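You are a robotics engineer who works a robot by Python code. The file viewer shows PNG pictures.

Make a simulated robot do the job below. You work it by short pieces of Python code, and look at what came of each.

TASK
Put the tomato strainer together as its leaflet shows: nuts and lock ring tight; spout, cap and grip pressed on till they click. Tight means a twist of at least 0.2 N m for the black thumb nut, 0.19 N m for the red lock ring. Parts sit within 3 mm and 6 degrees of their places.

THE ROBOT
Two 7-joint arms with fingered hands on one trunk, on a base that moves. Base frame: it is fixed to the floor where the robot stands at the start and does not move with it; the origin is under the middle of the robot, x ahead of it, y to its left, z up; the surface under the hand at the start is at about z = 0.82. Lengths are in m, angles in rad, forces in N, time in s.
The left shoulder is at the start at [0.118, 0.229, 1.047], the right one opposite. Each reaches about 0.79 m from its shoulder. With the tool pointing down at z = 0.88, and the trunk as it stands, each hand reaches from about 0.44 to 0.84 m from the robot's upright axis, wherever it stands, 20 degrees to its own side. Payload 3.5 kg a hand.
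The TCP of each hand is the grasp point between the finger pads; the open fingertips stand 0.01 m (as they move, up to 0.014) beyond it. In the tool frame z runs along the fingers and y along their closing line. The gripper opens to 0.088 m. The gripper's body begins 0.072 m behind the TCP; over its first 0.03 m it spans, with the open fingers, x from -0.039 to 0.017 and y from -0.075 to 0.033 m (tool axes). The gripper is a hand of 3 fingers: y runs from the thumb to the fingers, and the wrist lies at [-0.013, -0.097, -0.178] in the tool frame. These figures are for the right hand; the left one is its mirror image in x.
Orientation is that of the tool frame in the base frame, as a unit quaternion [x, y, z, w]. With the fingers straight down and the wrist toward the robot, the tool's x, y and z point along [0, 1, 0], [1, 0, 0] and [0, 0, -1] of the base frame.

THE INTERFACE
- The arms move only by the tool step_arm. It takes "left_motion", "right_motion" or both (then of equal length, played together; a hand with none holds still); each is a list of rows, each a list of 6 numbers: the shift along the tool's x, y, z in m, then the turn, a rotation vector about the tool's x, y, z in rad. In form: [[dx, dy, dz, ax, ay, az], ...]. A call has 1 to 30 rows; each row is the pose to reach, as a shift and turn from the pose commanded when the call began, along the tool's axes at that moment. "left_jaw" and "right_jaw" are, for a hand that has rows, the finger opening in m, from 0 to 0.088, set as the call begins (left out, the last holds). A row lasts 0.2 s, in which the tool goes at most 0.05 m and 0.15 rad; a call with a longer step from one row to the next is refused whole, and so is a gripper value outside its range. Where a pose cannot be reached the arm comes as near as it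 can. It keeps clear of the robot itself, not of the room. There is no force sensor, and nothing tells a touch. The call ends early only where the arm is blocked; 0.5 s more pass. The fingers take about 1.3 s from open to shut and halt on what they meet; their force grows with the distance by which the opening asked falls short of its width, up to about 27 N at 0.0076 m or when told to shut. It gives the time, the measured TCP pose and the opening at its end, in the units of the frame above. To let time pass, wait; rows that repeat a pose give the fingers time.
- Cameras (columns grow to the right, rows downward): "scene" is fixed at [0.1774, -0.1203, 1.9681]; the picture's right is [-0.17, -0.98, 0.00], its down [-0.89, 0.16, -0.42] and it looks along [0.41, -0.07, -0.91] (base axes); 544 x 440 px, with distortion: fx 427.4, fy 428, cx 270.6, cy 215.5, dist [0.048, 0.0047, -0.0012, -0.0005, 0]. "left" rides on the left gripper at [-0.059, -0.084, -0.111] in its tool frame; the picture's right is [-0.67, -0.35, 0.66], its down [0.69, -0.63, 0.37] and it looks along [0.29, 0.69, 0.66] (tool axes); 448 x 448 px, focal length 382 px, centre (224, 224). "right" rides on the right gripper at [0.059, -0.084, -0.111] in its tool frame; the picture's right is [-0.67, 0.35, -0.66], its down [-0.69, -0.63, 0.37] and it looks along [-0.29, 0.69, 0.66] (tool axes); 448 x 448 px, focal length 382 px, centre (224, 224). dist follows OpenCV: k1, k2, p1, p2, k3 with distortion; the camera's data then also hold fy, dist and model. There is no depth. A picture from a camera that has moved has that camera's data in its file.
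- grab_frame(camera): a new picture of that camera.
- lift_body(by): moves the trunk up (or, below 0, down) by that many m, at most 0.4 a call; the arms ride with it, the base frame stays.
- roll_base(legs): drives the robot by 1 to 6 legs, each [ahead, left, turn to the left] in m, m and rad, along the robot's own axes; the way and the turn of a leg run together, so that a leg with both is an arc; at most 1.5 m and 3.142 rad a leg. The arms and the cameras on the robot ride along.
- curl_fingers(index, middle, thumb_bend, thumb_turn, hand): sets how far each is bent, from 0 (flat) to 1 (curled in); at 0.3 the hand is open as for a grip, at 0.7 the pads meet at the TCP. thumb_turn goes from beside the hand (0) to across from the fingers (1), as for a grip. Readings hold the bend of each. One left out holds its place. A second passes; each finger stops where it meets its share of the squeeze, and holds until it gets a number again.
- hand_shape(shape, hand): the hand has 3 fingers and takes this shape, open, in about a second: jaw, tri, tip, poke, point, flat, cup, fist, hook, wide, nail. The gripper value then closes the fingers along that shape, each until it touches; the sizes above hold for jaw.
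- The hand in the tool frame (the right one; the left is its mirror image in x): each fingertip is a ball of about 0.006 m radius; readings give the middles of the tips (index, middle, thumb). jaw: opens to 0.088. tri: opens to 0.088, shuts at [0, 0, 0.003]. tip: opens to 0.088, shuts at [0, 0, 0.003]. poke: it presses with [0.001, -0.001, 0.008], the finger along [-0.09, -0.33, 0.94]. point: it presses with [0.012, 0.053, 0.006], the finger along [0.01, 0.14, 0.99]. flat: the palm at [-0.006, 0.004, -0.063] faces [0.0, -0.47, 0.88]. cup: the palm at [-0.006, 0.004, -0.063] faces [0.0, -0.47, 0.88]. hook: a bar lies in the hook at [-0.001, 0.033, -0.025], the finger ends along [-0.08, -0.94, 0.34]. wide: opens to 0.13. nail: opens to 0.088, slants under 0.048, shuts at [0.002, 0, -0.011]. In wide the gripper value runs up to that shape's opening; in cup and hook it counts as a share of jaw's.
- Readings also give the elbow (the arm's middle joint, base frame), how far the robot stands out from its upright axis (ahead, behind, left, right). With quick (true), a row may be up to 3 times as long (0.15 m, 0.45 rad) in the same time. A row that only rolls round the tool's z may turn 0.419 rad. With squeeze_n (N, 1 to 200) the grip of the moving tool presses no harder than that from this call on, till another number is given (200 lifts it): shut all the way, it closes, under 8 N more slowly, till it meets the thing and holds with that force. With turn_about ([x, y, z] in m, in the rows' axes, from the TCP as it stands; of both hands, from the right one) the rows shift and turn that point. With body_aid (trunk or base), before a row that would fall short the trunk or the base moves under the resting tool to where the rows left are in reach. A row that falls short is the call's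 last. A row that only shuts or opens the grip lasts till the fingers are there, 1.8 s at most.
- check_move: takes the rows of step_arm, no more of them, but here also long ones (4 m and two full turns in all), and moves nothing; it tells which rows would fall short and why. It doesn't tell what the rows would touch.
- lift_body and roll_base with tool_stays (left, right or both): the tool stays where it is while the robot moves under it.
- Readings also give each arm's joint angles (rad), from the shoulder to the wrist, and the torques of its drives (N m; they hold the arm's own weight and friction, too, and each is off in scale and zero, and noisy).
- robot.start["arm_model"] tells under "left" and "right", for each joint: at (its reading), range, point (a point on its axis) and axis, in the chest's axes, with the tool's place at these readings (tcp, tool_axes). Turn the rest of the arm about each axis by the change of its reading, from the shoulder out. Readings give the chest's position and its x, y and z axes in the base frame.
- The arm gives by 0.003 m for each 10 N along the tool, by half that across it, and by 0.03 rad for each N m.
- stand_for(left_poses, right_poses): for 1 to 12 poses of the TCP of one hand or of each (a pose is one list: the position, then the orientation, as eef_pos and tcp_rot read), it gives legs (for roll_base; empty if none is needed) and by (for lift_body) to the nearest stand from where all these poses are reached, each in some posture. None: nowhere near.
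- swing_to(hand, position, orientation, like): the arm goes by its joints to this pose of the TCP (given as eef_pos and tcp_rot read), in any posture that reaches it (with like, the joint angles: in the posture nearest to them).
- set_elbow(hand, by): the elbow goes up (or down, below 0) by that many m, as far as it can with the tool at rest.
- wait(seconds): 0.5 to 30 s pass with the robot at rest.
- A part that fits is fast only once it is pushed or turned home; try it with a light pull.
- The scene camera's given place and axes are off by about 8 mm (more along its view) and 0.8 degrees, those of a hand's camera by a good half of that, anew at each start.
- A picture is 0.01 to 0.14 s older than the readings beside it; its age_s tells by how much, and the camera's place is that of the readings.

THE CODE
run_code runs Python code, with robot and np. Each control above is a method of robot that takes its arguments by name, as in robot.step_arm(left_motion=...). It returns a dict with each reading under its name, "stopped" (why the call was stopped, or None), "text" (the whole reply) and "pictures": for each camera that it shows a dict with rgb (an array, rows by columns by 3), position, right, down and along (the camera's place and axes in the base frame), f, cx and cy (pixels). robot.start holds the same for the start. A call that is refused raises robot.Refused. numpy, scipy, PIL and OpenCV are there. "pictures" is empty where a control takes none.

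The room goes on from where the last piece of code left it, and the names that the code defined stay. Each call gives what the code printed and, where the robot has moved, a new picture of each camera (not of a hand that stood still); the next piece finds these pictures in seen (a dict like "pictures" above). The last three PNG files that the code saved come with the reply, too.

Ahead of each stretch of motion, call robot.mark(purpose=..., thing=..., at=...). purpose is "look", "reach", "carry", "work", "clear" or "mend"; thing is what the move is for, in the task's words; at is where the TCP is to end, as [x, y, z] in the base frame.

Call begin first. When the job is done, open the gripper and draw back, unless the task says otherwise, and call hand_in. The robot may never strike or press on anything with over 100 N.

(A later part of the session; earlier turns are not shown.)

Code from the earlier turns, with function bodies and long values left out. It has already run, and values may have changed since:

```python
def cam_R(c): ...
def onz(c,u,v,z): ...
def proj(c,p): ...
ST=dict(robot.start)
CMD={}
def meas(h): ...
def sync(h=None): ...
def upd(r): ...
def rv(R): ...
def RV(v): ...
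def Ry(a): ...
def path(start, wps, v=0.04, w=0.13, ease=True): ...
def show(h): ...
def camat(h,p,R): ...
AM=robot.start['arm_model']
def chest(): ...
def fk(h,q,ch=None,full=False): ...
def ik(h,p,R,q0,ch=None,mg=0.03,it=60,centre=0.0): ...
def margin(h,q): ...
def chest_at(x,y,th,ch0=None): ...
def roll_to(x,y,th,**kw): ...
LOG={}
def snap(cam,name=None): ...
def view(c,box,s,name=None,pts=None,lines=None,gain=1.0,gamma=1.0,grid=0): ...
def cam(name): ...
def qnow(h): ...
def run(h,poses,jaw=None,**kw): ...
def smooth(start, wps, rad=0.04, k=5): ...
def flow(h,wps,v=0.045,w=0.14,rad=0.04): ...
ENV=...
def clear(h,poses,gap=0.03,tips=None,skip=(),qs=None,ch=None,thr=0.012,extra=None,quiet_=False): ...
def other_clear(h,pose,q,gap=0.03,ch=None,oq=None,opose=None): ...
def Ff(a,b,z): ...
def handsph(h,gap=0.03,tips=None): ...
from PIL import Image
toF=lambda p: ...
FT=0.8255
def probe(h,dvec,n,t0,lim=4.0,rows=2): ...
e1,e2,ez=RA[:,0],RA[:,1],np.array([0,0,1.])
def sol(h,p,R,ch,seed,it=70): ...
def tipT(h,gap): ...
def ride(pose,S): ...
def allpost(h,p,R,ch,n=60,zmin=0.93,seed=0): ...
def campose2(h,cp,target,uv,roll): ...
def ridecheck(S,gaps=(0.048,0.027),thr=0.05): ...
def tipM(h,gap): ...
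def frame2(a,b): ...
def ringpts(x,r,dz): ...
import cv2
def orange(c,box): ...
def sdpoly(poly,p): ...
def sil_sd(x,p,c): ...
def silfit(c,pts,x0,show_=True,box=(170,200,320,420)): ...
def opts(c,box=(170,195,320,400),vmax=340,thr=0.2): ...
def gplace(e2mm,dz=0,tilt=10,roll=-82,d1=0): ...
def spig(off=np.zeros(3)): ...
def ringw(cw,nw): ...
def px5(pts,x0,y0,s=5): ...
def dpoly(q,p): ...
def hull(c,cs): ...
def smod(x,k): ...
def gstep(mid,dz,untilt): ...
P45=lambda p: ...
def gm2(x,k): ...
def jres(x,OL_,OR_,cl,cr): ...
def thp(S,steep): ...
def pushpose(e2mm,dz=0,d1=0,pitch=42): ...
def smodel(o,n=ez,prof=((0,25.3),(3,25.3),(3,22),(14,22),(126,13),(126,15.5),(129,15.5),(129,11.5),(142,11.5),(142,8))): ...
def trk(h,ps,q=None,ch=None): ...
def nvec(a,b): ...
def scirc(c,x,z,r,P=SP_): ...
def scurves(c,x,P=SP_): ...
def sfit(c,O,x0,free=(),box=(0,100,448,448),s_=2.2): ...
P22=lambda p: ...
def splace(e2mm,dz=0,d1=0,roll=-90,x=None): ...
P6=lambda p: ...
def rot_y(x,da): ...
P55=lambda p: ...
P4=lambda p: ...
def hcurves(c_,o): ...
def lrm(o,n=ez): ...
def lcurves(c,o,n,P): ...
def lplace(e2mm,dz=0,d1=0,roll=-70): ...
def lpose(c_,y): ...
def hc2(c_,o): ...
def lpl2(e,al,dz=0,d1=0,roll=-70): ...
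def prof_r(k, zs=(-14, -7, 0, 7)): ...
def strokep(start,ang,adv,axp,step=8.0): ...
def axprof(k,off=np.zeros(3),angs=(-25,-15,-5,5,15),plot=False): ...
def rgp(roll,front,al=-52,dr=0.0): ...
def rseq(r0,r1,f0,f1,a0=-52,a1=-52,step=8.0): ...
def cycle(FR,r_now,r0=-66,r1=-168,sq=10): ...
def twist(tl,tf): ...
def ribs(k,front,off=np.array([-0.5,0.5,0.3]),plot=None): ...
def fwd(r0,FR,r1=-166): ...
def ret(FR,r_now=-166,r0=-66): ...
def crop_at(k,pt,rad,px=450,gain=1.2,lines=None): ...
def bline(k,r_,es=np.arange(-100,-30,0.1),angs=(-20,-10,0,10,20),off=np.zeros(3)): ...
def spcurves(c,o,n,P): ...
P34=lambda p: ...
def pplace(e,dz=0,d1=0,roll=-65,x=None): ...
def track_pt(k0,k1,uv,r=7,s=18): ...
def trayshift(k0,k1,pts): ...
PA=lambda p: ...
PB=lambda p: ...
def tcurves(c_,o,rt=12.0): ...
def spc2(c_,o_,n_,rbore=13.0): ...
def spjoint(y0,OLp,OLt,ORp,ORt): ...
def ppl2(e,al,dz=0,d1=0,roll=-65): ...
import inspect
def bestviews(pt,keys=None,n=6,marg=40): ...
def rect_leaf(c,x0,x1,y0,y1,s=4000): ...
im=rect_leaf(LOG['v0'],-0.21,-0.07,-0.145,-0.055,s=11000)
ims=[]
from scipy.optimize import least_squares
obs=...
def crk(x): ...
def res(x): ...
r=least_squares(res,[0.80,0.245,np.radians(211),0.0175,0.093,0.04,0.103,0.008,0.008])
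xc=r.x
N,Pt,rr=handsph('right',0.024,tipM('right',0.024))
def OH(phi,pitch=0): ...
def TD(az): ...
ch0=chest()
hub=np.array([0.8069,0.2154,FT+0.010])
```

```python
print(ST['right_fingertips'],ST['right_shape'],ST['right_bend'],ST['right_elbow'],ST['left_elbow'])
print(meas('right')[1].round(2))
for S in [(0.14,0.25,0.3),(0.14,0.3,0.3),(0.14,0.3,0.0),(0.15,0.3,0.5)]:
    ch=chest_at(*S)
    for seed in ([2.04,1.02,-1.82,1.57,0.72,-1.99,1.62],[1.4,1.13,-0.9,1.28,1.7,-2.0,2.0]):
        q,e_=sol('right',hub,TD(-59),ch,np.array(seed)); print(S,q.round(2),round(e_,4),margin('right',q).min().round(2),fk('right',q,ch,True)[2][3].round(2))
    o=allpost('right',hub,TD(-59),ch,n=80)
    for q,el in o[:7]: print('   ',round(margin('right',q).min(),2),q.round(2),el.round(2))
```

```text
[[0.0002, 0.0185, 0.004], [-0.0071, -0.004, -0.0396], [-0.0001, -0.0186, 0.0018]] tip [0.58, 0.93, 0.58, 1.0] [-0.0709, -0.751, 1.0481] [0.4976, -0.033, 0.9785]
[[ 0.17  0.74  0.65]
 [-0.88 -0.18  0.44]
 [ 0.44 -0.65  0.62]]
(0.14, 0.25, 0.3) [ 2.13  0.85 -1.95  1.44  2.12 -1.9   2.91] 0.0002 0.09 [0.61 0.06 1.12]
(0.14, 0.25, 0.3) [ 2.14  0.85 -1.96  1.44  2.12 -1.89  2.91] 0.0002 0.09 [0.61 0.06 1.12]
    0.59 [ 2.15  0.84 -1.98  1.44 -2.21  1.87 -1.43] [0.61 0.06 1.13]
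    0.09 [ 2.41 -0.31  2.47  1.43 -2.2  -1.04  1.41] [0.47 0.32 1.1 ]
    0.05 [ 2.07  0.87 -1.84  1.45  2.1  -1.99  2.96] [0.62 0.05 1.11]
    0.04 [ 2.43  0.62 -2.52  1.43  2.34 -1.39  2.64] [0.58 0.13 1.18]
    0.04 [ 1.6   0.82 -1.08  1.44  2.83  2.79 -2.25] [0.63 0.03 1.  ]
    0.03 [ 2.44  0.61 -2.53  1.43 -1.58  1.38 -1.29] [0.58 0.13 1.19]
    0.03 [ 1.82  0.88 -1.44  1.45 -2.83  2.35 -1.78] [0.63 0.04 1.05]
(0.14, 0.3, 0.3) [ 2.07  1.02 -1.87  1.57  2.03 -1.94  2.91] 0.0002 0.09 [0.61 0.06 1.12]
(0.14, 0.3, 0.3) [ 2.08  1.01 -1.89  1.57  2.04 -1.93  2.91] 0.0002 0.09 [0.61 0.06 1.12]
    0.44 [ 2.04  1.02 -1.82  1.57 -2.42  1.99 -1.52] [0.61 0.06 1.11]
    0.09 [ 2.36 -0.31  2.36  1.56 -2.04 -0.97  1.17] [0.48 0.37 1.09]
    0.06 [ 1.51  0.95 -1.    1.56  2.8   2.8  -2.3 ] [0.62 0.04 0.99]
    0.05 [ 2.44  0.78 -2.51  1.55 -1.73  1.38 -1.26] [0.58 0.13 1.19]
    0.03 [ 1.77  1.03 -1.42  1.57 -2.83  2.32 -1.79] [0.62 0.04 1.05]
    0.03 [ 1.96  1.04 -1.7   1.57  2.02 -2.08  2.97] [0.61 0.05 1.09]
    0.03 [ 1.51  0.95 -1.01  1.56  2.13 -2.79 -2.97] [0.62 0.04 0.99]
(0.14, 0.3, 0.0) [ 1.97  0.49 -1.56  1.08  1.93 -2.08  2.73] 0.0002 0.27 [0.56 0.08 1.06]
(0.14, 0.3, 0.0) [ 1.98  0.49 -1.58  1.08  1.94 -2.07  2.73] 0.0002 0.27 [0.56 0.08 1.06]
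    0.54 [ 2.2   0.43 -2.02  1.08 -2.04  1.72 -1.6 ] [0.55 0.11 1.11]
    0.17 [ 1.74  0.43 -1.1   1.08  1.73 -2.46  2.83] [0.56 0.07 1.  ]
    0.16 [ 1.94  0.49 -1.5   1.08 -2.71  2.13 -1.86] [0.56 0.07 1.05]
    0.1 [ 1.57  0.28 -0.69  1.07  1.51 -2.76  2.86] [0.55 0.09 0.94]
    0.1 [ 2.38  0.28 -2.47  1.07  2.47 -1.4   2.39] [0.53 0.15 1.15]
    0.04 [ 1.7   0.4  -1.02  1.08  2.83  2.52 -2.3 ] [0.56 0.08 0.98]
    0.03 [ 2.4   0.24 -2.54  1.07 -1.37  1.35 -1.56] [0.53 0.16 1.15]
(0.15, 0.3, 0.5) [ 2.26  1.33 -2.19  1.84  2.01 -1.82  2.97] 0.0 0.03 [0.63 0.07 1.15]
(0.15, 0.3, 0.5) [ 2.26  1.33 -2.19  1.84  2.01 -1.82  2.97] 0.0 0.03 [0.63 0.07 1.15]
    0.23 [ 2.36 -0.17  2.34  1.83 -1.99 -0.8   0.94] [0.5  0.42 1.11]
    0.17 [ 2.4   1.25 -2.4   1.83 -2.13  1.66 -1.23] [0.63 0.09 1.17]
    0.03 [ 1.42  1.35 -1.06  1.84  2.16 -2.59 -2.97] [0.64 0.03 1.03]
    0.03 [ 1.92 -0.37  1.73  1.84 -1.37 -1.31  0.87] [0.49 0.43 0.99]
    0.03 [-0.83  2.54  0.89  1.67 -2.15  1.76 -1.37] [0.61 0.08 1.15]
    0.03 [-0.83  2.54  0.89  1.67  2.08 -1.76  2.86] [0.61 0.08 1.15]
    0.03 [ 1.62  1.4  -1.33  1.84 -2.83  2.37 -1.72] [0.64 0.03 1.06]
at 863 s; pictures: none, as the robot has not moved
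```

```python
seedA=np.array([1.97,0.49,-1.56,1.08,1.93,-2.08,2.73])
for y in (0.18,0.24,0.3):
  for th in (-0.2,0,0.2):
    S=(0.36+0.125*y-0.255,y,th); ch=chest_at(*S); s=''
    for lean in (-15,0,15):
        R=TD(-59)@Ry(lean)
        q,e_=sol('right',hub,R,ch,seedA); s+=' | %d: e%.0f mg %.2f q4 %.2f q7 %.2f elz %.2f'%(lean,e_*1e3,margin('right',q).min(),q[3],q[6],fk('right',q,ch,True)[2][3][2])
    print(np.round(S,2),s)
print((TD(-59)@Ry(15))[:,2])
```

```text
[ 0.13  0.18 -0.2 ]  | -15: e99 mg 0.22 q4 0.46 q7 2.39 elz 1.01 | 0: e64 mg 0.22 q4 0.46 q7 2.46 elz 1.01 | 15: e25 mg 0.24 q4 0.53 q7 2.56 elz 1.00
[0.13 0.18 0.  ]  | -15: e66 mg 0.38 q4 0.46 q7 2.49 elz 1.01 | 0: e22 mg 0.37 q4 0.45 q7 2.53 elz 1.01 | 15: e0 mg 0.18 q4 0.85 q7 2.83 elz 1.05
[0.13 0.18 0.2 ]  | -15: e11 mg 0.27 q4 0.31 q7 2.52 elz 1.02 | 0: e0 mg 0.21 q4 0.91 q7 2.79 elz 1.08 | 15: e0 mg 0.03 q4 1.27 q7 2.97 elz 1.13
[ 0.14  0.24 -0.2 ]  | -15: e73 mg 0.28 q4 0.46 q7 2.36 elz 1.01 | 0: e33 mg 0.28 q4 0.46 q7 2.40 elz 1.01 | 15: e0 mg 0.38 q4 0.70 q7 2.62 elz 1.03
[0.14 0.24 0.  ]  | -15: e34 mg 0.38 q4 0.46 q7 2.46 elz 1.01 | 0: e0 mg 0.36 q4 0.77 q7 2.64 elz 1.05 | 15: e0 mg 0.09 q4 1.18 q7 2.92 elz 1.07
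[0.14 0.24 0.2 ]  | -15: e0 mg 0.37 q4 0.83 q7 2.64 elz 1.07 | 0: e0 mg 0.17 q4 1.22 q7 2.83 elz 1.11 | 15: e0 mg 0.03 q4 1.50 q7 2.97 elz 1.16
[ 0.14  0.3  -0.2 ]  | -15: e47 mg 0.35 q4 0.46 q7 2.30 elz 1.01 | 0: e0 mg 0.41 q4 0.50 q7 2.37 elz 1.03 | 15: e0 mg 0.27 q4 1.05 q7 2.73 elz 1.04
[0.14 0.3  0.  ]  | -15: e0 mg 0.54 q4 0.60 q7 2.46 elz 1.04 | 0: e0 mg 0.30 q4 1.10 q7 2.70 elz 1.08 | 15: e0 mg 0.06 q4 1.41 q7 2.94 elz 1.08
[0.14 0.3  0.2 ]  | -15: e0 mg 0.35 q4 1.13 q7 2.65 elz 1.10 | 0: e0 mg 0.16 q4 1.44 q7 2.84 elz 1.12 | 15: e0 mg 0.03 q4 1.68 q7 2.97 elz 1.19
[ 0.2219  0.1333 -0.9659]
at 863 s; pictures: none, as the robot has not moved
```

```python
SK=(0.135,0.24,0.03); chK=chest_at(*SK)
aC=np.array([np.cos(np.radians(212.5)),np.sin(np.radians(212.5)),0]); AZK=-57.5
PP=(hub+ez*0.10+aC*0.02,TD(AZK))
qA,e_=sol('right',*PP,chK,seedA); print(qA.round(2),e_)
q0=qnow('right')
print('joint line at SK')
for s in np.linspace(0,1,9):
    q=q0+(qA-q0)*s; p,R,pts,_=fk('right',q,chK,True); o=clear('right',[(p,R)],tips=tipT('right',0.03),qs=[q],ch=chK,quiet_=True)[0]
    print(round(s,2),p.round(3),'z',R[:,2].round(2),'y',R[:,1].round(2),'elb',pts[3].round(2),'wr',pts[5].round(2),o)
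st=ride(meas('right'),SK)
print('cartesian'); ps=path(st,[PP]); qs=trk('right',ps,q0,chK); print(qs[::2].round(2)); print(np.degrees(rv(PP[1]@st[1].T)))
```

```text
[ 2.27  0.44 -1.79  1.01  2.27 -2.07  2.67] 0.0001352465869375065
joint line at SK
0.0 [0.674 0.077 0.982] z [0.34 0.7  0.62] y [ 0.73  0.22 -0.64] elb [ 0.37 -0.27  1.04] wr [ 0.53 -0.06  0.93] (np.float64(52.4), 'tray', 0, 'wrist')
0.12 [0.762 0.036 0.985] z [0.67 0.21 0.71] y [ 0.54  0.51 -0.67] elb [ 0.41 -0.25  1.03] wr [ 0.58 -0.04  0.93] (np.float64(50.8), 'tray', 0, 'wrist')
0.25 [0.828 0.006 0.96 ] z [ 0.85 -0.28  0.45] y [ 0.49  0.76 -0.43] elb [ 0.45 -0.23  1.02] wr [ 0.62 -0.01  0.93] (np.float64(-10.3), 'pusher', 0, 'thumbtip')
0.38 [ 0.868 -0.002  0.924] z [ 0.8  -0.6   0.02] y [ 0.59  0.8  -0.1 ] elb [ 0.49 -0.19  1.03] wr [0.66 0.03 0.94] (np.float64(-10.2), 'pusher', 0, 'thumbtip')
0.5 [0.882 0.013 0.893] z [ 0.6  -0.69 -0.42] y [0.79 0.6  0.15] elb [ 0.52 -0.15  1.04] wr [0.7  0.07 0.96] (np.float64(19.0), 'pusher', 0, 'thumb')
0.62 [0.876 0.047 0.877] z [ 0.34 -0.59 -0.73] y [0.94 0.23 0.25] elb [ 0.55 -0.1   1.06] wr [0.72 0.12 0.99] (np.float64(23.7), 'crankpin', 0, 'cam')
0.75 [0.856 0.093 0.881] z [ 0.12 -0.4  -0.91] y [ 0.96 -0.2   0.22] elb [ 0.56 -0.04  1.09] wr [0.73 0.17 1.03] (np.float64(41.6), 'rimfar', 0, 'indextip')
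0.88 [0.827 0.147 0.902] z [ 0.01 -0.18 -0.98] y [ 0.81 -0.58  0.12] elb [0.55 0.01 1.11] wr [0.74 0.23 1.07] (np.float64(63.5), 'crankhub', 0, 'thumbtip')
1.0 [0.79  0.205 0.935] z [-0.  0. -1.] y [ 0.54 -0.84 -0.  ] elb [0.54 0.06 1.14] wr [0.72 0.28 1.12] (np.float64(84.7), 'crankhub', 0, 'indextip')
cartesian
trk n 19 maxerr 37.3 min margin 0.02 max dq 2.13 end [ 1.95  0.46 -1.16  1.17  2.27 -2.84 -2.98]
[[ 1.18  1.67 -1.22  2.29 -1.09 -0.57 -0.8 ]
 [ 1.43  1.69 -1.34  2.28 -0.72 -0.28 -1.32]
 [ 2.17  1.63 -2.04  2.23  0.03 -0.19 -2.07]
 [ 2.69  1.36 -2.55  2.14  0.41 -0.13 -2.34]
 [ 2.74  1.17 -2.55  2.09  1.18 -0.27 -2.98]
 [ 2.78  0.97 -2.55  2.05  1.35 -0.43 -2.98]
 [ 2.8   0.77 -2.55  2.    1.49 -0.58 -2.98]
 [ 1.64  0.6  -0.66  1.5   2.09 -2.79 -2.98]
 [ 1.83  0.53 -0.94  1.29  2.19 -2.84 -2.98]
 [ 1.95  0.46 -1.16  1.17  2.27 -2.84 -2.98]]
[-125.1726   30.783    12.8603]
at 863 s; pictures: none, as the robot has not moved
```

```python
S0=tuple(ST['robot x, y, heading'])
def brel(a,l,z,S=None):
    S=S or ST['robot x, y, heading']; return RV([0,0,S[2]])@np.array([a,l,0])+np.array([S[0],S[1],z])
def jline(h,q0,q1,n=40,ch=None): return [fk(h,q0+(q1-q0)*s,ch) for s in np.linspace(0,1,n+1)[1:]]
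th0=np.degrees(S0[2])
for (a,l,z,az) in [(0.52,-0.20,1.0,-10),(0.52,-0.22,1.0,10),(0.55,-0.2,1.02,-20)]:
    PM=(brel(a,l,z),TD(az+th0)); qM,e_=sol('right',*PM,chest(),np.array([1.6,1.2,-1.2,1.7,2.0,-2.0,1.8])); print(PM[0].round(3),qM.round(2),round(e_,4),fk('right',qM,None,True)[2][3].round(2))
    ps=jline('right',q0,qM,20); qs=[q0+(qM-q0)*s for s in np.linspace(0,1,21)[1:]]
    clear('right',ps,tips=tipT('right',0.03),qs=qs,thr=0.08)
    print('   ',[p.round(2).tolist() for p,R in ps[1::3]])
    trk('right',ps)
```

```text
[ 0.346 -0.614  1.   ] [ 2.03  1.4  -1.2   2.14  2.01 -1.91  1.99] 0.0001 [ 0.03 -0.73  1.13]
clear: [(37.5, 'rightwall', 10, 'upper')]
    [[0.39, -0.65, 1.02], [0.4, -0.7, 1.04], [0.41, -0.74, 1.03], [0.41, -0.75, 1.02], [0.4, -0.72, 1.0], [0.38, -0.67, 0.99], [0.35, -0.61, 1.0]]
trk n 20 maxerr 0.0 min margin 0.23 max dq 0.21 end [ 1.84  1.35 -0.95  2.13  2.05 -2.09  2.05]
[ 0.336 -0.631  1.   ] [ 1.75  1.51 -0.9   2.12  1.99 -1.69  1.42] 0.0 [-0.01 -0.75  1.1 ]
clear: [(41.2, 'rightwall', 16, 'upper')]
    [[0.39, -0.65, 1.01], [0.4, -0.71, 1.04], [0.4, -0.76, 1.04], [0.39, -0.77, 1.02], [0.38, -0.75, 1.0], [0.36, -0.7, 0.99], [0.34, -0.63, 1.0]]
trk n 20 maxerr 0.0 min margin 0.23 max dq 0.16 end [ 1.63  1.47 -0.75  2.11  2.   -1.79  1.45]
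[ 0.372 -0.628  1.02 ] [ 2.17  1.31 -1.34  1.97  2.06 -1.99  2.12] 0.0001 [ 0.06 -0.72  1.16]
clear: [(35.7, 'rightwall', 8, 'upper'), (76.6, 'plate', 4, 'index'), (77.6, 'nutN', 4, 'index')]
    [[0.39, -0.65, 1.02], [0.41, -0.72, 1.04], [0.42, -0.76, 1.03], [0.42, -0.76, 1.02], [0.41, -0.74, 1.0], [0.4, -0.69, 1.0], [0.37, -0.63, 1.02]]
trk n 20 maxerr 0.0 min margin 0.23 max dq 0.25 end [ 1.98  1.26 -1.08  1.96  2.1  -2.19  2.21]
at 863 s; pictures: none, as the robot has not moved
```

```python
h='left'; pl,Rl=CMD['left']; print(toF(pl),toF(meas('left')[0]),Rl.round(2))
for (a,l,z,yaw) in [(0.50,0.05,1.12,0),(0.48,0.05,1.12,20),(0.50,0.1,1.12,35),(0.45,0.05,1.15,10)]:
    TL=(brel(a,l,z),RV(ez*np.radians(yaw))@Rl)
    ps=flow('left',[(pl+e2*0.055+ez*0.004,Rl),TL],v=0.04,rad=0.03); qs=trk('left',ps)
    S=ST['robot x, y, heading']; 
    def rel(p): d=RV([0,0,-S[2]])@(p-np.array([S[0],S[1],0])); return d.round(2).tolist()
    print('  elb',[rel(fk('left',q,None,True)[2][3]) for q in qs[::2]],rel(fk('left',qs[-1],None,True)[2][3]),'wrist',rel(fk('left',qs[-1],None,True)[2][5]))
    clear('left',ps,gap=0.061,qs=qs,thr=0.03)
```

```text
[ -0.0737 172.0763  35.5123] [  2.8459 173.3401  33.3   ] [[-0.38  0.9  -0.2 ]
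 [ 0.27 -0.1  -0.96]
 [-0.88 -0.42 -0.2 ]]
trk n 8 maxerr 7.8 min margin 0.02 max dq 0.69 end [ 2.3   1.5  -1.41  2.28  1.57 -0.87  2.98]
  elb [[0.37, 0.39, 0.97], [0.35, 0.42, 0.97], [0.35, 0.43, 0.99], [0.32, 0.46, 1.08]] [0.26, 0.46, 1.17] wrist [0.37, 0.2, 1.19]
clear: [(7.3, 'spout', 0, 'middletip'), (22.4, 'stip', 0, 'indextip'), (27.1, 'auger', 0, 'indextip')]
trk n 8 maxerr 22.7 min margin 0.02 max dq 0.85 end [ 1.35 -0.38  0.06  2.41  0.84 -2.84  2.84]
  elb [[0.37, 0.39, 0.97], [0.35, 0.42, 0.97], [0.37, 0.21, 0.85], [0.32, 0.06, 0.87]] [0.32, 0.06, 0.87] wrist [0.31, 0.12, 1.15]
clear: [(-25.7, 'table', 4, 'upper'), (7.2, 'spout', 0, 'middletip'), (23.1, 'stip', 0, 'indextip'), (24.5, 'rimnear', 4, 'upper'), (27.8, 'auger', 0, 'indextip'), (28.2, 'tray', 4, 'upper')]
trk n 8 maxerr 12.8 min margin 0.02 max dq 0.69 end [ 1.43 -0.38  0.13  2.39  0.55 -2.84  2.76]
  elb [[0.37, 0.39, 0.97], [0.35, 0.42, 0.96], [0.36, 0.17, 0.85], [0.33, 0.06, 0.89]] [0.33, 0.06, 0.89] wrist [0.32, 0.12, 1.17]
clear: [(-29.3, 'table', 4, 'upper'), (-8.2, 'rimnear', 3, 'upper'), (3.3, 'tray', 3, 'upper'), (7.3, 'spout', 0, 'middletip'), (22.5, 'stip', 0, 'indextip'), (27.2, 'auger', 0, 'indextip')]
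trk n 9 maxerr 44.2 min margin 0.02 max dq 0.83 end [ 1.35 -0.27  0.08  2.46  1.18 -2.84  2.98]
  elb [[0.37, 0.39, 0.97], [0.35, 0.42, 0.97], [0.38, 0.34, 0.9], [0.35, 0.13, 0.86], [0.34, 0.09, 0.87]] [0.34, 0.09, 0.87] wrist [0.31, 0.14, 1.15]
clear: [(-14.9, 'table', 5, 'upper'), (7.2, 'spout', 0, 'middletip'), (9.4, 'rimnear', 4, 'upper'), (20.9, 'tray', 4, 'upper'), (23.2, 'stip', 0, 'indextip'), (27.9, 'auger', 0, 'indextip')]
at 863 s; pictures: none, as the robot has not moved
```

```python
S2=(0.08,-0.2,-0.4); ch2=chest_at(*S2)
PF=(Ff(0,-110,33),OH(12)); qF,_=sol('right',*PF,ch2,np.array([1.4,1.13,-0.34,1.28,2.01,-1.83,0.73])); print(qF.round(2)); clear('right',[PF],tips=tipT('right',0.024),qs=[qF],ch=ch2,thr=0.08)
ql=qnow('left')
for roll in range(-180,180,30):
    V=campose2('left',Ff(-235,90,36),Ff(0,-80,20),(250,170),roll)
    o=allpost('left',*V,ch2,n=14,zmin=0.7)
    for q,el in o[:2]:
        c_=clear('left',[V],gap=0.061,qs=[q],ch=ch2,quiet_=True)[0]
        print(roll,toF(V[0]).round(),'mg %.2f'%margin('left',q).min(),q.round(2),el.round(2),c_,other_clear('left',V,q,0.061,ch2,qF,PF))
```

```text
[ 1.43  1.14 -0.35  1.17  1.99 -1.83  0.61]
clear: [(16.0, 'shaft', 0, 'thumbtip'), (26.3, 'rightwall', 0, 'wrist'), (44.1, 'bush', 0, 'thumbtip'), (52.1, 'barrel', 0, 'thumbtip'), (79.6, 'neck', 0, 'indextip')]
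-180 [-94.  52.  41.] mg 0.37 [ 1.83 -0.03 -0.96  1.48  0.77 -2.02  1.04] [ 0.47 -0.27  0.99] (np.float64(26.2), 'nutN', 0, 'indextip') (np.float64(0.089), 'middle', 'cam')
-180 [-94.  52.  41.] mg 0.14 [ 2.53  0.16 -1.69  1.49 -2.73  1.51 -2.52] [ 0.43 -0.25  1.18] (np.float64(26.2), 'nutN', 0, 'indextip') (np.float64(0.089), 'middle', 'cam')
-150 [-101.   40.   65.] mg 0.30 [ 2.04 -0.1  -1.09  1.28  0.9  -2.07  0.73] [ 0.44 -0.29  1.04] (np.float64(38.0), 'nutN', 0, 'indextip') (np.float64(0.065), 'wrist', 'upper')
-150 [-101.   40.   65.] mg 0.03 [ 1.69 -0.37 -0.68  1.27  0.25 -2.    0.25] [ 0.39 -0.3   0.95] (np.float64(38.0), 'nutN', 0, 'indextip') (np.float64(0.065), 'wrist', 'upper')
-120 [-114.   21.   79.] mg 0.16 [ 2.1  -0.24 -1.14  1.08  0.78 -2.05  0.26] [ 0.4  -0.31  1.04] (np.float64(46.0), 'nutN', 0, 'indextip') (np.float64(0.019), 'wrist', 'upper')
-120 [-114.   21.   79.] mg 0.03 [ 1.87 -0.37 -0.86  1.07  0.35 -2.01 -0.01] [ 0.38 -0.31  0.98] (np.float64(46.0), 'nutN', 0, 'indextip') (np.float64(0.019), 'wrist', 'upper')
-90 [-130.   -1.   80.] mg 0.03 [ 2.05 -0.37 -1.17  0.93  0.54 -1.97 -0.25] [ 0.37 -0.32  1.02] (np.float64(50.6), 'nutN', 0, 'indextip') (np.float64(-0.013), 'wrist', 'upper')
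-60 [-144.  -20.   67.] mg 0.03 [ 2.24 -0.37 -1.57  0.9   2.75  1.88  1.45] [ 0.36 -0.33  1.05] (np.float64(52.0), 'nutN', 0, 'indextip') (np.float64(-0.005), 'fore', 'upper')
-60 [-144.  -20.   67.] mg 0.03 [ 2.24 -0.37 -1.57  0.9   0.82 -1.88 -0.48] [ 0.36 -0.33  1.05] (np.float64(52.0), 'nutN', 0, 'indextip') (np.float64(-0.005), 'fore', 'upper')
-30 [-154.  -31.   44.] mg 0.03 [ 1.75 -0.37 -1.25  1.01  0.01 -1.74 -1.33] [ 0.38 -0.31  0.95] (np.float64(44.5), 'plate', 0, 'indextip') (np.float64(0.035), 'fore', 'upper')
-30 [-154.  -31.   44.] mg 0.03 [ 1.75 -0.37 -1.25  1.01  2.08  1.74  0.74] [ 0.38 -0.31  0.95] (np.float64(44.5), 'plate', 0, 'indextip') (np.float64(0.035), 'fore', 'upper')
0 [-156.  -31.   16.] mg 0.19 [ 1.74 -0.21 -1.4   1.21  0.05 -1.69 -1.78] [ 0.43 -0.29  0.95] (np.float64(35.3), 'table', 0, 'wrist') (np.float64(0.079), 'fore', 'upper')
0 [-156.  -31.   16.] mg 0.15 [ 1.58 -0.25 -1.25  1.2   2.02  1.58  0.24] [ 0.41 -0.28  0.91] (np.float64(30.2), 'table', 0, 'upper') (np.float64(0.079), 'fore', 'upper')
30 [-149.  -20.   -8.] mg 0.37 [ 1.85 -0.03 -1.56  1.42  0.22 -1.65 -2.16] [ 0.47 -0.27  0.98] (np.float64(19.0), 'plate', 0, 'middle') (np.float64(0.111), 'thumbtip', 'fore')
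30 [-149.  -20.   -8.] mg 0.20 [ 1.27 -0.2  -1.04  1.41  2.02  1.24 -0.44] [ 0.41 -0.24  0.84] (np.float64(-37.4), 'table', 0, 'upper') (np.float64(0.111), 'thumbtip', 'fore')
60 [-136.   -0.  -22.] mg 0.08 [ 0.95 -0.32 -0.75  1.57  2.22  0.97 -1.43] [ 0.35 -0.22  0.79] (np.float64(-67.1), 'table', 0, 'upper') (np.float64(0.113), 'cam', 'upper')
60 [-136.   -0.  -22.] mg 0.05 [ 1.42  0.02 -1.14  1.59 -0.06 -1.36  2.95] [ 0.47 -0.21  0.88] (np.float64(-12.9), 'rimnear', 0, 'upper') (np.float64(0.113), 'cam', 'upper')
90 [-120.   22.  -23.] mg 0.44 [ 1.63  0.17 -1.22  1.7   0.31 -1.48  2.57] [ 0.52 -0.21  0.94] (np.float64(-2.0), 'plate', 0, 'middletip') (np.float64(0.113), 'cam', 'upper')
90 [-120.   22.  -23.] mg 0.03 [ 0.94 -0.37 -0.62  1.67  2.37  1.14 -2.28] [ 0.34 -0.22  0.79] (np.float64(-59.0), 'table', 0, 'upper') (np.float64(0.113), 'cam', 'upper')
120 [-105.   41.  -10.] mg 0.64 [ 1.83  0.24 -1.26  1.72  0.65 -1.6   2.17] [ 0.53 -0.21  1.01] (np.float64(3.8), 'plate', 0, 'middletip') (np.float64(0.114), 'cam', 'upper')
120 [-105.   41.  -10.] mg 0.22 [ 1.24 -0.19 -0.7   1.7   0.18 -1.55  1.34] [ 0.42 -0.23  0.84] (np.float64(-37.9), 'table', 0, 'upper') (np.float64(0.114), 'cam', 'upper')
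150 [-96.  52.  13.] mg 0.39 [ 1.61 -0.01 -0.87  1.63  0.59 -1.86  1.32] [ 0.48 -0.24  0.93] (np.float64(13.6), 'nutN', 0, 'indextip') (np.float64(0.115), 'cam', 'upper')
150 [-96.  52.  13.] mg 0.11 [ 2.56  0.23 -1.83  1.64 -2.75  1.29 -1.75] [ 0.44 -0.23  1.2 ] (np.float64(13.6), 'nutN', 0, 'indextip') (np.float64(0.115), 'cam', 'upper')
at 863 s; pictures: none, as the robot has not moved
```

```python
import itertools
PK=(hub+ez*0.002,TD(AZK)); qK,_=sol('right',*PK,chK,seedA)
PU=(hub+aC*0.10+ez*0.13,TD(AZK+10)); qU,_=sol('right',*PU,chK,seedA)
PM=(brel(0.54,-0.2,1.04,SK),TD(0)); qM,_=sol('right',*PM,chK,np.array([1.6,1.2,-1.2,1.7,2.0,-2.0,1.8])); print(qK.round(2),qU.round(2),qM.round(2))
out=[]
for q1,q2,q3,q4,q5,q6 in itertools.product((1.5,1.7,1.9),(0.4,0.6,0.8),(-0.9,-0.6,-0.3),(1.7,2.0),(0.9,),(-1.4,-1.9)):
    q=np.array([q1,q2,q3,q4,q5,q6,1.7]); p,R,pts,_=fk('left',q,chK,True)
    N,Pt,r=handsph('left',0.061); W=Pt@R.T+p
    ymax=max((W[:,1]+r).max(),pts[3][1]+0.06); zmin=min((W[:,2]-r).min(),pts[3][2]-0.06)
    oc=min(other_clear('left',(p,R),q,0.061,chK,qq,pp)[0] for qq,pp in ((qK,PK),(qU,PU),(qM,PM)))
    if ymax<0.62 and zmin>0.9 and oc>0.07: out.append((round(float(np.linalg.norm(q-ql)),2),q,p.round(2),pts[3].round(2),pts[5].round(2),round(ymax,2),round(zmin,2),oc))
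for o in sorted(out,key=lambda o:o[0])[:12]: print(o)
```

```text
[ 2.03  0.33 -1.66  0.89  2.   -2.02  2.67] [ 2.45  0.76 -1.86  1.59  2.26 -1.94  2.69] [ 2.02  1.38 -1.1   1.98  2.06 -1.89  1.72]
(1.21, array([ 1.7,  0.6, -0.3,  1.7,  0.9, -1.4,  1.7]), array([0.78, 0.28, 1.25]), array([0.54, 0.54, 1.02]), array([0.6 , 0.39, 1.25]), np.float64(0.6), np.float64(0.96), np.float64(0.085))
(1.26, array([ 1.9,  0.6, -0.3,  1.7,  0.9, -1.4,  1.7]), array([0.71, 0.25, 1.35]), array([0.54, 0.53, 1.08]), array([0.55, 0.37, 1.32]), np.float64(0.59), np.float64(1.02), np.float64(0.132))
(1.3, array([ 1.9,  0.6, -0.3,  2. ,  0.9, -1.4,  1.7]), array([0.6 , 0.21, 1.36]), array([0.54, 0.53, 1.08]), array([0.47, 0.36, 1.3 ]), np.float64(0.59), np.float64(1.02), np.float64(0.118))
(1.32, array([ 1.9,  0.4, -0.3,  1.7,  0.9, -1.4,  1.7]), array([0.68, 0.16, 1.33]), array([0.55, 0.47, 1.06]), array([0.54, 0.31, 1.3 ]), np.float64(0.53), np.float64(1.0), np.float64(0.088))
(1.36, array([ 1.9,  0.4, -0.3,  2. ,  0.9, -1.4,  1.7]), array([0.56, 0.15, 1.34]), array([0.55, 0.47, 1.06]), array([0.45, 0.32, 1.29]), np.float64(0.53), np.float64(1.0), np.float64(0.086))
(1.51, array([ 1.9,  0.6, -0.3,  1.7,  0.9, -1.9,  1.7]), array([0.75, 0.33, 1.31]), array([0.54, 0.53, 1.08]), array([0.55, 0.37, 1.32]), np.float64(0.59), np.float64(1.02), np.float64(0.127))
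(1.54, array([ 1.9,  0.6, -0.3,  2. ,  0.9, -1.9,  1.7]), array([0.65, 0.28, 1.33]), array([0.54, 0.53, 1.08]), array([0.47, 0.36, 1.3 ]), np.float64(0.59), np.float64(1.02), np.float64(0.107))
at 863 s; pictures: none, as the robot has not moved
```

```python
qTL=np.array([1.8,0.6,-0.35,1.85,0.9,-1.5,1.7])
P1=(pl+e2*0.045+ez*0.003,Rl); q1,_=ik('left',*P1,ql)
jl=jline('left',q1,qTL,8); off=P1[0]-fk('left',q1)[0]
ps=path(CMD['left'],smooth(CMD['left'],[P1]+jl[1:],0.02),0.04,0.13); qs=trk('left',ps)
print([fk('left',q,None,True)[2][3].round(2).tolist() for q in qs]); print([toF(p).round().tolist() for p,R in ps])
o=clear('left',ps,gap=0.061,qs=qs,thr=0.03); psL=ps
```

```text
trk n 13 maxerr 0.0 min margin 0.41 max dq 0.08 end [ 1.87  0.75 -0.51  1.85  0.93 -1.4   1.82]
[[0.5, -0.02, 0.97], [0.5, -0.01, 0.97], [0.5, -0.02, 0.97], [0.5, -0.03, 0.98], [0.5, -0.05, 0.98], [0.5, -0.06, 0.99], [0.5, -0.07, 1.0], [0.5, -0.08, 1.01], [0.5, -0.09, 1.03], [0.5, -0.09, 1.04], [0.5, -0.1, 1.06], [0.49, -0.1, 1.07], [0.49, -0.11, 1.08]]
[[-0.0, 193.0, 37.0], [-5.0, 210.0, 55.0], [-13.0, 201.0, 81.0], [-21.0, 192.0, 106.0], [-30.0, 184.0, 131.0], [-40.0, 178.0, 157.0], [-49.0, 173.0, 184.0], [-60.0, 170.0, 211.0], [-71.0, 169.0, 238.0], [-83.0, 169.0, 266.0], [-95.0, 172.0, 294.0], [-108.0, 176.0, 322.0], [-113.0, 179.0, 334.0]]
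clear: [(5.4, 'spout', 1, 'middletip'), (23.1, 'stip', 0, 'indextip'), (27.8, 'auger', 0, 'indextip')]
at 863 s; pictures: none, as the robot has not moved
```

```python
P1=(pl+e2*0.062+ez*0.002,Rl); q1,_=ik('left',*P1,ql)
jl=jline('left',q1,qTL,8)
ps=path(CMD['left'],smooth(CMD['left'],[P1]+jl[1:],0.02),0.04,0.13); qs=trk('left',ps)
o=clear('left',ps,gap=0.061,qs=qs,thr=0.03); print(min(fk('left',q,None,True)[2][3][2] for q in qs))
if o[0][0]>7:
    robot.mark(purpose='clear',thing='spout',at=ps[-1][0].tolist())
    r=run('left',ps); show('left'); print(ST['left_elbow'],ST['stands out'],ST['chest position'])
```

```text
trk n 13 maxerr 0.0 min margin 0.41 max dq 0.08 end [ 1.87  0.76 -0.52  1.85  0.93 -1.39  1.83]
clear: [(7.6, 'spout', 0, 'middletip'), (23.7, 'stip', 0, 'indextip'), (28.4, 'auger', 0, 'indextip')]
0.9674867104987646
left t 867.0 pos [ 0.4819 -0.4745  1.2909] err [ 2.7102  4.108  -0.5158] rot err [-0.022  -0.0039  0.0508] gap 0.0609 
   q [2.051, 0.969, -0.801, 1.855, 0.951, -1.208, 2.0] tau [12.57, 2.7, 5.21, -2.24, -0.43, 0.03, 0.0]
[0.4828, -0.0614, 1.1372] [0.62, 0.245, 0.424, 0.594] [0.0363, -0.2213, 1.021]
at 867 s; pictures: scene, left
```

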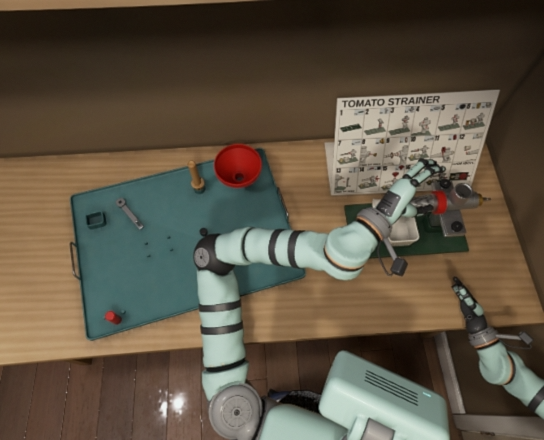

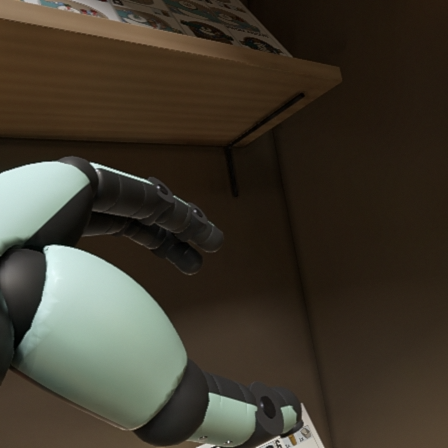

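```python
c=snap('left','299l'); cs=snap('scene','299s'); cr=snap('right','299r')
def ray(c,u,v):
    p=np.array(c['position']); d=onz(c,u,v,p[2]+0.1)-p
    if d@np.array(c['along'])<0: d=-d
    return p,d/np.linalg.norm(d)
wn=np.array([0.9932,-0.1167,0]); w0=np.array([1.075,-0.13,1.2])-wn*0.1
for uv in [(5,138),(230,146),(236,196)]:
    p,d=ray(c,*uv); t=((w0-p)@wn)/(d@wn); print((p+d*t).round(3))
zs=(p+d*0)[2]
p,d=ray(c,230,146); zs=(p+d*((w0-p)@wn)/(d@wn))[2]
for uv in [(3,25),(342,86)]: P=onz(c,*uv,zs); print(P.round(3),round((P-w0)@wn,3))
for uv in [(3,11),(200,1)]: P=onz(cs,*uv,zs+0.02); print('scene',P.round(3),round((P-w0)@wn,3))
ridecheck(SK,gaps=(0.061,0.024))
view(cr,(0,0,448,448),2,'a.png',gain=1.2)
```

```text
Traceback (most recent call last):
  File "code2", line 17, in onz
    o,d=ray(c,u,v); return o+d*(z-o[2])/d[2]
        ~~~^^^^^^^
  File "code530", line 3, in ray
    p=np.array(c['position']); d=onz(c,u,v,p[2]+0.1)-p
                                 ~~~^^^^^^^^^^^^^^^^
  File "code2", line 17, in onz
    o,d=ray(c,u,v); return o+d*(z-o[2])/d[2]
        ~~~^^^^^^^
  File "code530", line 3, in ray
    p=np.array(c['position']); d=onz(c,u,v,p[2]+0.1)-p
                                 ~~~^^^^^^^^^^^^^^^^
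RecursionError: maximum recursion depth exceeded
at 867 s; pictures: none, as the robot has not moved
```

```python
import linecache,re
hits=[]
for k in list(linecache.cache.keys()):
    if re.match(r'code\d+$',k):
        src=''.join(linecache.getlines(k))
        if re.search(r'^def ray\(',src,re.M): hits.append(k)
print(hits)
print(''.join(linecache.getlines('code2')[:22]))
```

```text
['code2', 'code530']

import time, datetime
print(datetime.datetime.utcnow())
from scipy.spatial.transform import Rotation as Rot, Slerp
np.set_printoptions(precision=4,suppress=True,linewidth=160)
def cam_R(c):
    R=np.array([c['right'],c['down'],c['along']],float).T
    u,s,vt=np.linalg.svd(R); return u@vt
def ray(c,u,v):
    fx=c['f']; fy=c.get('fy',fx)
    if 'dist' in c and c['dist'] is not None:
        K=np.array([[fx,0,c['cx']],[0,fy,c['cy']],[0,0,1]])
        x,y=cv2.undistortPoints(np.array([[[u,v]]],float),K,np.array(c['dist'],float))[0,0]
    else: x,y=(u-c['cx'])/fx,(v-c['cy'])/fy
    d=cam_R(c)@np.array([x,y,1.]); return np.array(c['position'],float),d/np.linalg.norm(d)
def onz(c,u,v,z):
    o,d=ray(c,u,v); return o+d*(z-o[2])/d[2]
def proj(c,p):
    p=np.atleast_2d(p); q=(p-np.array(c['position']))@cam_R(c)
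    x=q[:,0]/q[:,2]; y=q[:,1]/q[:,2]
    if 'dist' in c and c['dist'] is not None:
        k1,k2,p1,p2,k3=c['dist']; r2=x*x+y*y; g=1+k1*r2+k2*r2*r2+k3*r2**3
at 867 s; pictures: none, as the robot has not moved
```

```python
def ray(c,u,v):
    fx=c['f']; fy=c.get('fy',fx)
    if 'dist' in c and c['dist'] is not None:
        K=np.array([[fx,0,c['cx']],[0,fy,c['cy']],[0,0,1]])
        x,y=cv2.undistortPoints(np.array([[[u,v]]],float),K,np.array(c['dist'],float))[0,0]
    else: x,y=(u-c['cx'])/fx,(v-c['cy'])/fy
    d=cam_R(c)@np.array([x,y,1.]); return np.array(c['position'],float),d/np.linalg.norm(d)
# guard: list which of my recent short names shadow functions
alldefs=set()
for k in list(linecache.cache.keys()):
    if re.match(r'code\d+$',k): alldefs|=set(re.findall(r'^def (\w+)\(',''.join(linecache.getlines(k)),re.M))
print(sorted(alldefs)); print('not callable now:',[n for n in sorted(alldefs) if not callable(globals().get(n))])
c=cam('299l'); cs=cam('299s')
for uv in [(5,138),(230,146),(236,196)]:
    p,d=ray(c,*uv); t=((w0-p)@wn)/(d@wn); print((p+d*t).round(3))
p,d=ray(c,230,146); zs=(p+d*((w0-p)@wn)/(d@wn))[2]
for uv in [(3,25),(342,86)]: P=onz(c,*uv,zs); print(P.round(3),round((P-w0)@wn,3))
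for uv in [(3,11),(200,1)]: P=onz(cs,*uv,zs+0.02); print('scene',P.round(3),round((P-w0)@wn,3))
ridecheck(SK,gaps=(0.061,0.024))
view(cam('299r'),(0,0,448,448),2,'a.png',gain=1.2)
```

```text
['A_', 'BA', 'EA', 'Ff', 'HS', 'H_', 'LH', 'LP', 'LT', 'OH', 'PD', 'RV', 'Rx', 'Ry', 'Rz', 'TD', 'TR', 'T_', 'Y', 'addobs', 'aim', 'allpost', 'allsph', 'am', 'amove', 'annfit', 'annobs', 'apose', 'arc', 'armclear', 'armsph', 'augfit', 'augfit2', 'augl', 'augm', 'augrep', 'augview', 'augx', 'axis_to', 'axprof', 'ball', 'ballfit', 'basis', 'bcmd', 'best', 'bestviews', 'bfit', 'bline', 'bm', 'bmod', 'bmod2', 'bmod3', 'bpose', 'brel', 'brief', 'bumps', 'cam', 'cam_R', 'camat', 'campose', 'campose2', 'campx', 'camtool', 'carry', 'carry_to', 'chest', 'chest_at', 'chk', 'chkrows', 'circ', 'circ2', 'circobs', 'circum', 'clear', 'cost', 'cpose', 'crk', 'crop_at', 'cupfit', 'cupm', 'cycle', 'desc', 'dpoly', 'dpose', 'drawplate', 'dvec', 'edgecirc', 'edges', 'efit', 'err', 'ex', 'findview', 'findviews', 'fit5', 'fithous', 'fitpl', 'fixoff', 'fk', 'flow', 'frame2', 'fromstand', 'fwd', 'gapn', 'gfit', 'gm', 'gm2', 'gmod', 'go', 'gplace', 'gpose', 'grip', 'gstep', 'handmask', 'handsph', 'hc2', 'hcurves', 'hfit', 'holes', 'hous', 'housing', 'hull', 'ik', 'intool', 'inview', 'jac', 'jline', 'jpath', 'jres', 'lcurves', 'lean', 'lf', 'logR', 'lookat', 'lpl2', 'lplace', 'lpose', 'lpose_at', 'lrm', 'lst', 'lstroke', 'm', 'margin', 'mcol', 'mcol2', 'mcolw', 'meas', 'mfit', 'mfoot', 'mhous', 'mouthm', 'move_obj', 'mpl', 'mplate', 'msock', 'mstud', 'mz', 'nutc', 'nutfit', 'nutfree', 'nuth', 'nvec', 'occ', 'online', 'onplane', 'onz', 'opts', 'orange', 'other_clear', 'outw', 'path', 'pdist', 'pfit', 'phifit', 'pick', 'pinchfit', 'planefit', 'postures', 'ppl2', 'pplace', 'ppose', 'probe', 'prof_r', 'proj',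 'pushpose', 'px5', 'qnow', 'qpath', 'quiet', 'ray', 'rect', 'rect_leaf', 'rel', 'rel6', 'relT', 'relm', 'res', 'resample', 'ret', 'rgp', 'ribs', 'ride', 'ridecheck', 'rimres', 'ringfit', 'ringpose', 'ringpts', 'ringw', 'roll_to', 'rolls', 'roof', 'rot_y', 'rrect', 'rs', 'rseq', 'run', 'run2', 'rv', 'scan', 'scan2', 'scirc', 'score', 'scurves', 'sd_box', 'sd_cone', 'sdpoly', 'seen_in', 'seg', 'setH', 'sfit', 'sheet', 'shift', 'show', 'showfit', 'sil', 'sil_sd', 'silfit', 'skew', 'sm', 'smod', 'smodel', 'smooth', 'snap', 'snapline', 'sol', 'spc2', 'spcurves', 'spig', 'spjoint', 'splace', 'stroke', 'stroke2', 'strokep', 'studfit', 'studoff', 'subpix', 'sync', 'tall', 'tau', 'tauavg', 'tcurves', 'thp', 'tile', 'tipM', 'tipT', 'tipc', 'tipinfo', 'tipx', 'torows', 'tostand', 'tpose', 'track', 'track_pt', 'trayshift', 'tri', 'tri2', 'trial', 'trk', 'tubT', 'tubfit', 'tubrep', 'turn_rows', 'twist', 'twofit', 'twolink', 'unwrap', 'up', 'upd', 'vcyl', 'view', 'viewc', 'viewpose', 'w2r', 'wcen', 'wfit', 'windup', 'wr4', 'wrench', 'wtool', 'yaw', 'yawscan']
not callable now: ['T_', 'err', 'lean', 'm', 'up', 'yaw']
[ 0.933 -0.481  1.537]
[ 0.89  -0.848  1.537]
[ 0.891 -0.842  1.44 ]
[ 0.689 -0.448  1.537] -0.246
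[ 0.649 -0.864  1.537] -0.238
scene [0.724 0.139 1.557] -0.28
scene [ 0.7   -0.121  1.557] -0.273
left (np.float64(9.6), 'leftcab', 0, 'upper', np.float64(1.0))
right (np.float64(38.6), 'rimnear', 0, 'wrist', np.float64(0.86))
at 867 s; pictures: a.png
```

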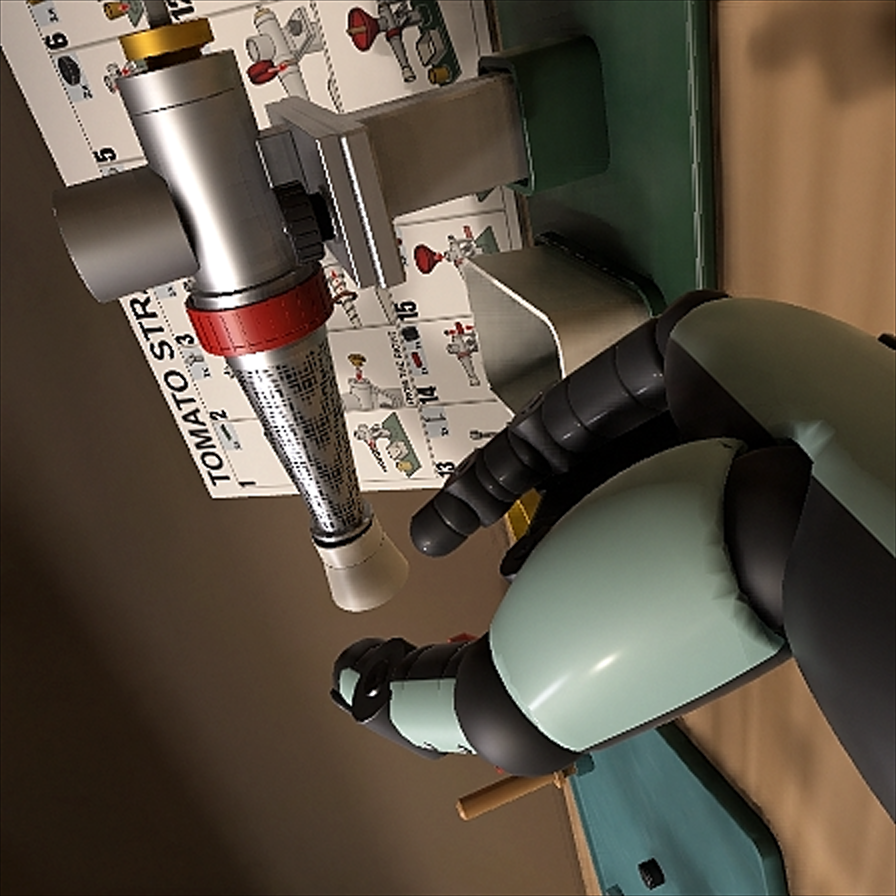

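```python
ENV['shelf']=('b',w0-wn*0.14+ez*(1.55-1.2),ENV['backwall'][2],(0.14,0.9,0.015))
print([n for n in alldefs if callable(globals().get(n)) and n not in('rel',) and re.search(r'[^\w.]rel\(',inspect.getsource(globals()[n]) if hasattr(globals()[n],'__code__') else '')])
robot.mark(purpose='reach',thing='crank',at=hub.tolist())
r=upd(robot.set_elbow(hand='left',by=-0.08)); print(r['stopped'],ST['left_elbow'],ST['stands out'],qnow('left'))
sync(); ridecheck(SK,gaps=(0.061,0.024))
```

```text
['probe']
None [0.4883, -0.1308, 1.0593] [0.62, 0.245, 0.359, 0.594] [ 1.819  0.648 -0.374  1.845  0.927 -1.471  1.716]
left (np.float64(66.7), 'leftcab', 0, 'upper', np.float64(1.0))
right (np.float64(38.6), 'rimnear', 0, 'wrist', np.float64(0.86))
at 868 s; pictures: scene
```

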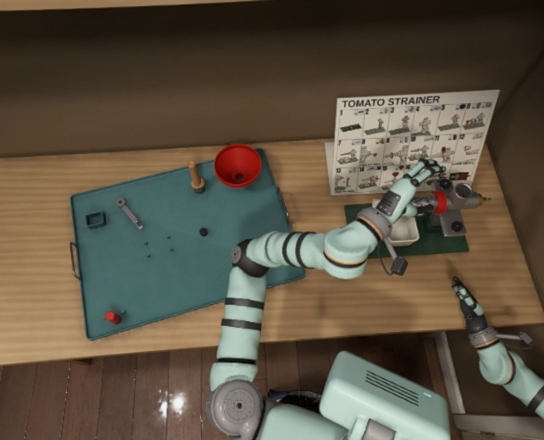

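```python
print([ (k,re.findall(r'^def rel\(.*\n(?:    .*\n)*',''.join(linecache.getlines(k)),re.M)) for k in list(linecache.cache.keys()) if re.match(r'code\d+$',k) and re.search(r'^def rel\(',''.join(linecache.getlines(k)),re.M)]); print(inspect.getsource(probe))
def arcS(S,n=12):
    x0,y0,t0=ST['robot x, y, heading']; d=RV([0,0,-t0])[:2,:2]@np.array([S[0]-x0,S[1]-y0]); a=S[2]-t0
    V=lambda a:np.array([[np.sin(a),-(1-np.cos(a))],[1-np.cos(a),np.sin(a)]])/a if abs(a)>1e-5 else np.eye(2)
    d=np.linalg.solve(V(a),d); o=[]
    for s in np.linspace(0,1,n+1)[1:]:
        p=RV([0,0,t0])[:2,:2]@V(a*s)@(d*s)+np.array([x0,y0]); o.append((p[0],p[1],t0+a*s))
    return o
def arccheck(S,extra=None):
    A=arcS(S); print('base margin to table %.3f'%min(0.36+0.125*y-0.252-x for x,y,t in A)); ok=1e9
    for hh in ('left','right'):
        g=max(ST[hh+'_finger_gap'],0.01); tp=np.array(ST[hh+'_fingertips'])
        o=min((clear(hh,[ride(meas(hh),Sx)],tips=tp,qs=[qnow(hh)],ch=chest_at(*Sx),quiet_=True,extra=extra if hh=='right' else None)[0]+(i,) for i,Sx in enumerate(A)),key=lambda o:o[0]); print(hh,o); ok=min(ok,o[0])
    return ok
if arccheck(SK)>25:
    r=roll_to(*SK); print(r['stopped'])
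```

```text
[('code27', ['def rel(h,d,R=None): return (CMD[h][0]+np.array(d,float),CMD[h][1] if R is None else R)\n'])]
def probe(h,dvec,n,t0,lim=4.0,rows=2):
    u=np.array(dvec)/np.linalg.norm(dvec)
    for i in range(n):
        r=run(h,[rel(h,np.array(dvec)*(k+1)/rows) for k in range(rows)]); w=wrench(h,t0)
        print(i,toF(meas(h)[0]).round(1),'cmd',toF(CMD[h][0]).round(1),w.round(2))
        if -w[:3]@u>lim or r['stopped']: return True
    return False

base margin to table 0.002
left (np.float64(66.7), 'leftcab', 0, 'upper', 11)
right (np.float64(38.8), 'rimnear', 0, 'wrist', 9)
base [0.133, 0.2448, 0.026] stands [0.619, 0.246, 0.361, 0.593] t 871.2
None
at 871 s; pictures: scene, right, left
```

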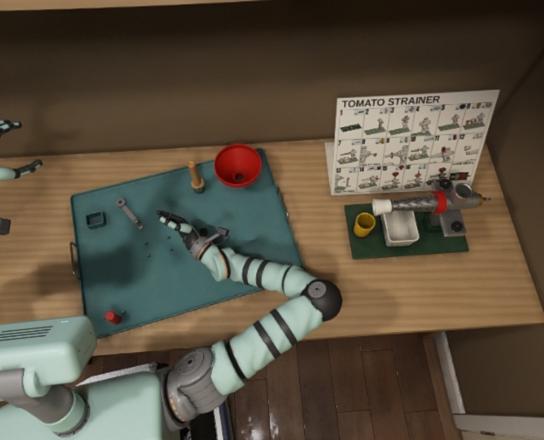

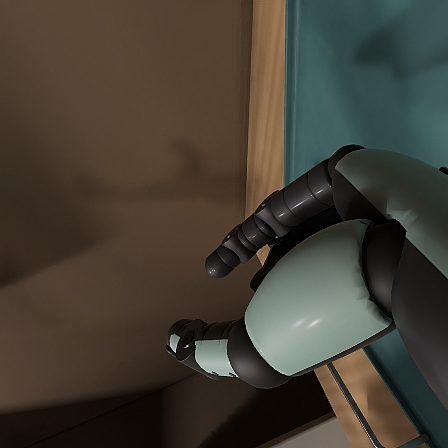

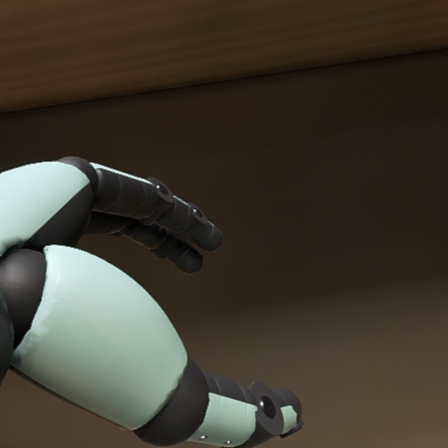

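```python
def rel(h,d,R=None): return (CMD[h][0]+np.array(d,float),CMD[h][1] if R is None else R)
h='right'; q0=qnow(h); chN=chest()
def bez(q0,qc,q1,n=40): return [(1-s)**2*q0+2*s*(1-s)*qc+s*s*q1 for s in np.linspace(0,1,n+1)[1:]]
pinp=hub+aC*0.092+ez*0.03
for (da,db,dz,az) in [(0.07,0.0,0.11,-30),(0.06,0.02,0.10,-35),(0.05,0.03,0.09,-45)]:
    bC=np.cross(aC,ez)
    PV=(hub+aC*da+bC*db+ez*dz,TD(az)); qV,e_=sol(h,*PV,chN,seedA); cc=camat(h,*PV) if len(inspect.signature(camat).parameters)>=3 else camat(h,PV)
    print(bC.round(2),qV.round(2),proj(cc,np.array([hub,pinp])).round())
qM,_=sol(h,brel(0.50,-0.16,1.10),TD(0),chN,np.array([1.6,1.2,-1.2,1.7,2.0,-2.0,1.8]))
```

```text
[-0.54  0.84  0.  ] [ 2.21  0.81 -1.59  1.62  1.97 -1.92  2.42] [[ 41. 232.]
 [131. 369.]]
[-0.54  0.84  0.  ] [ 2.26  0.71 -1.66  1.54  2.03 -1.92  2.53] [[ 76. 232.]
 [179. 359.]]
[-0.54  0.84  0.  ] [ 2.32  0.59 -1.78  1.41  2.16 -1.93  2.65] [[ 88. 234.]
 [212. 345.]]
at 871 s; pictures: none, as the robot has not moved
```

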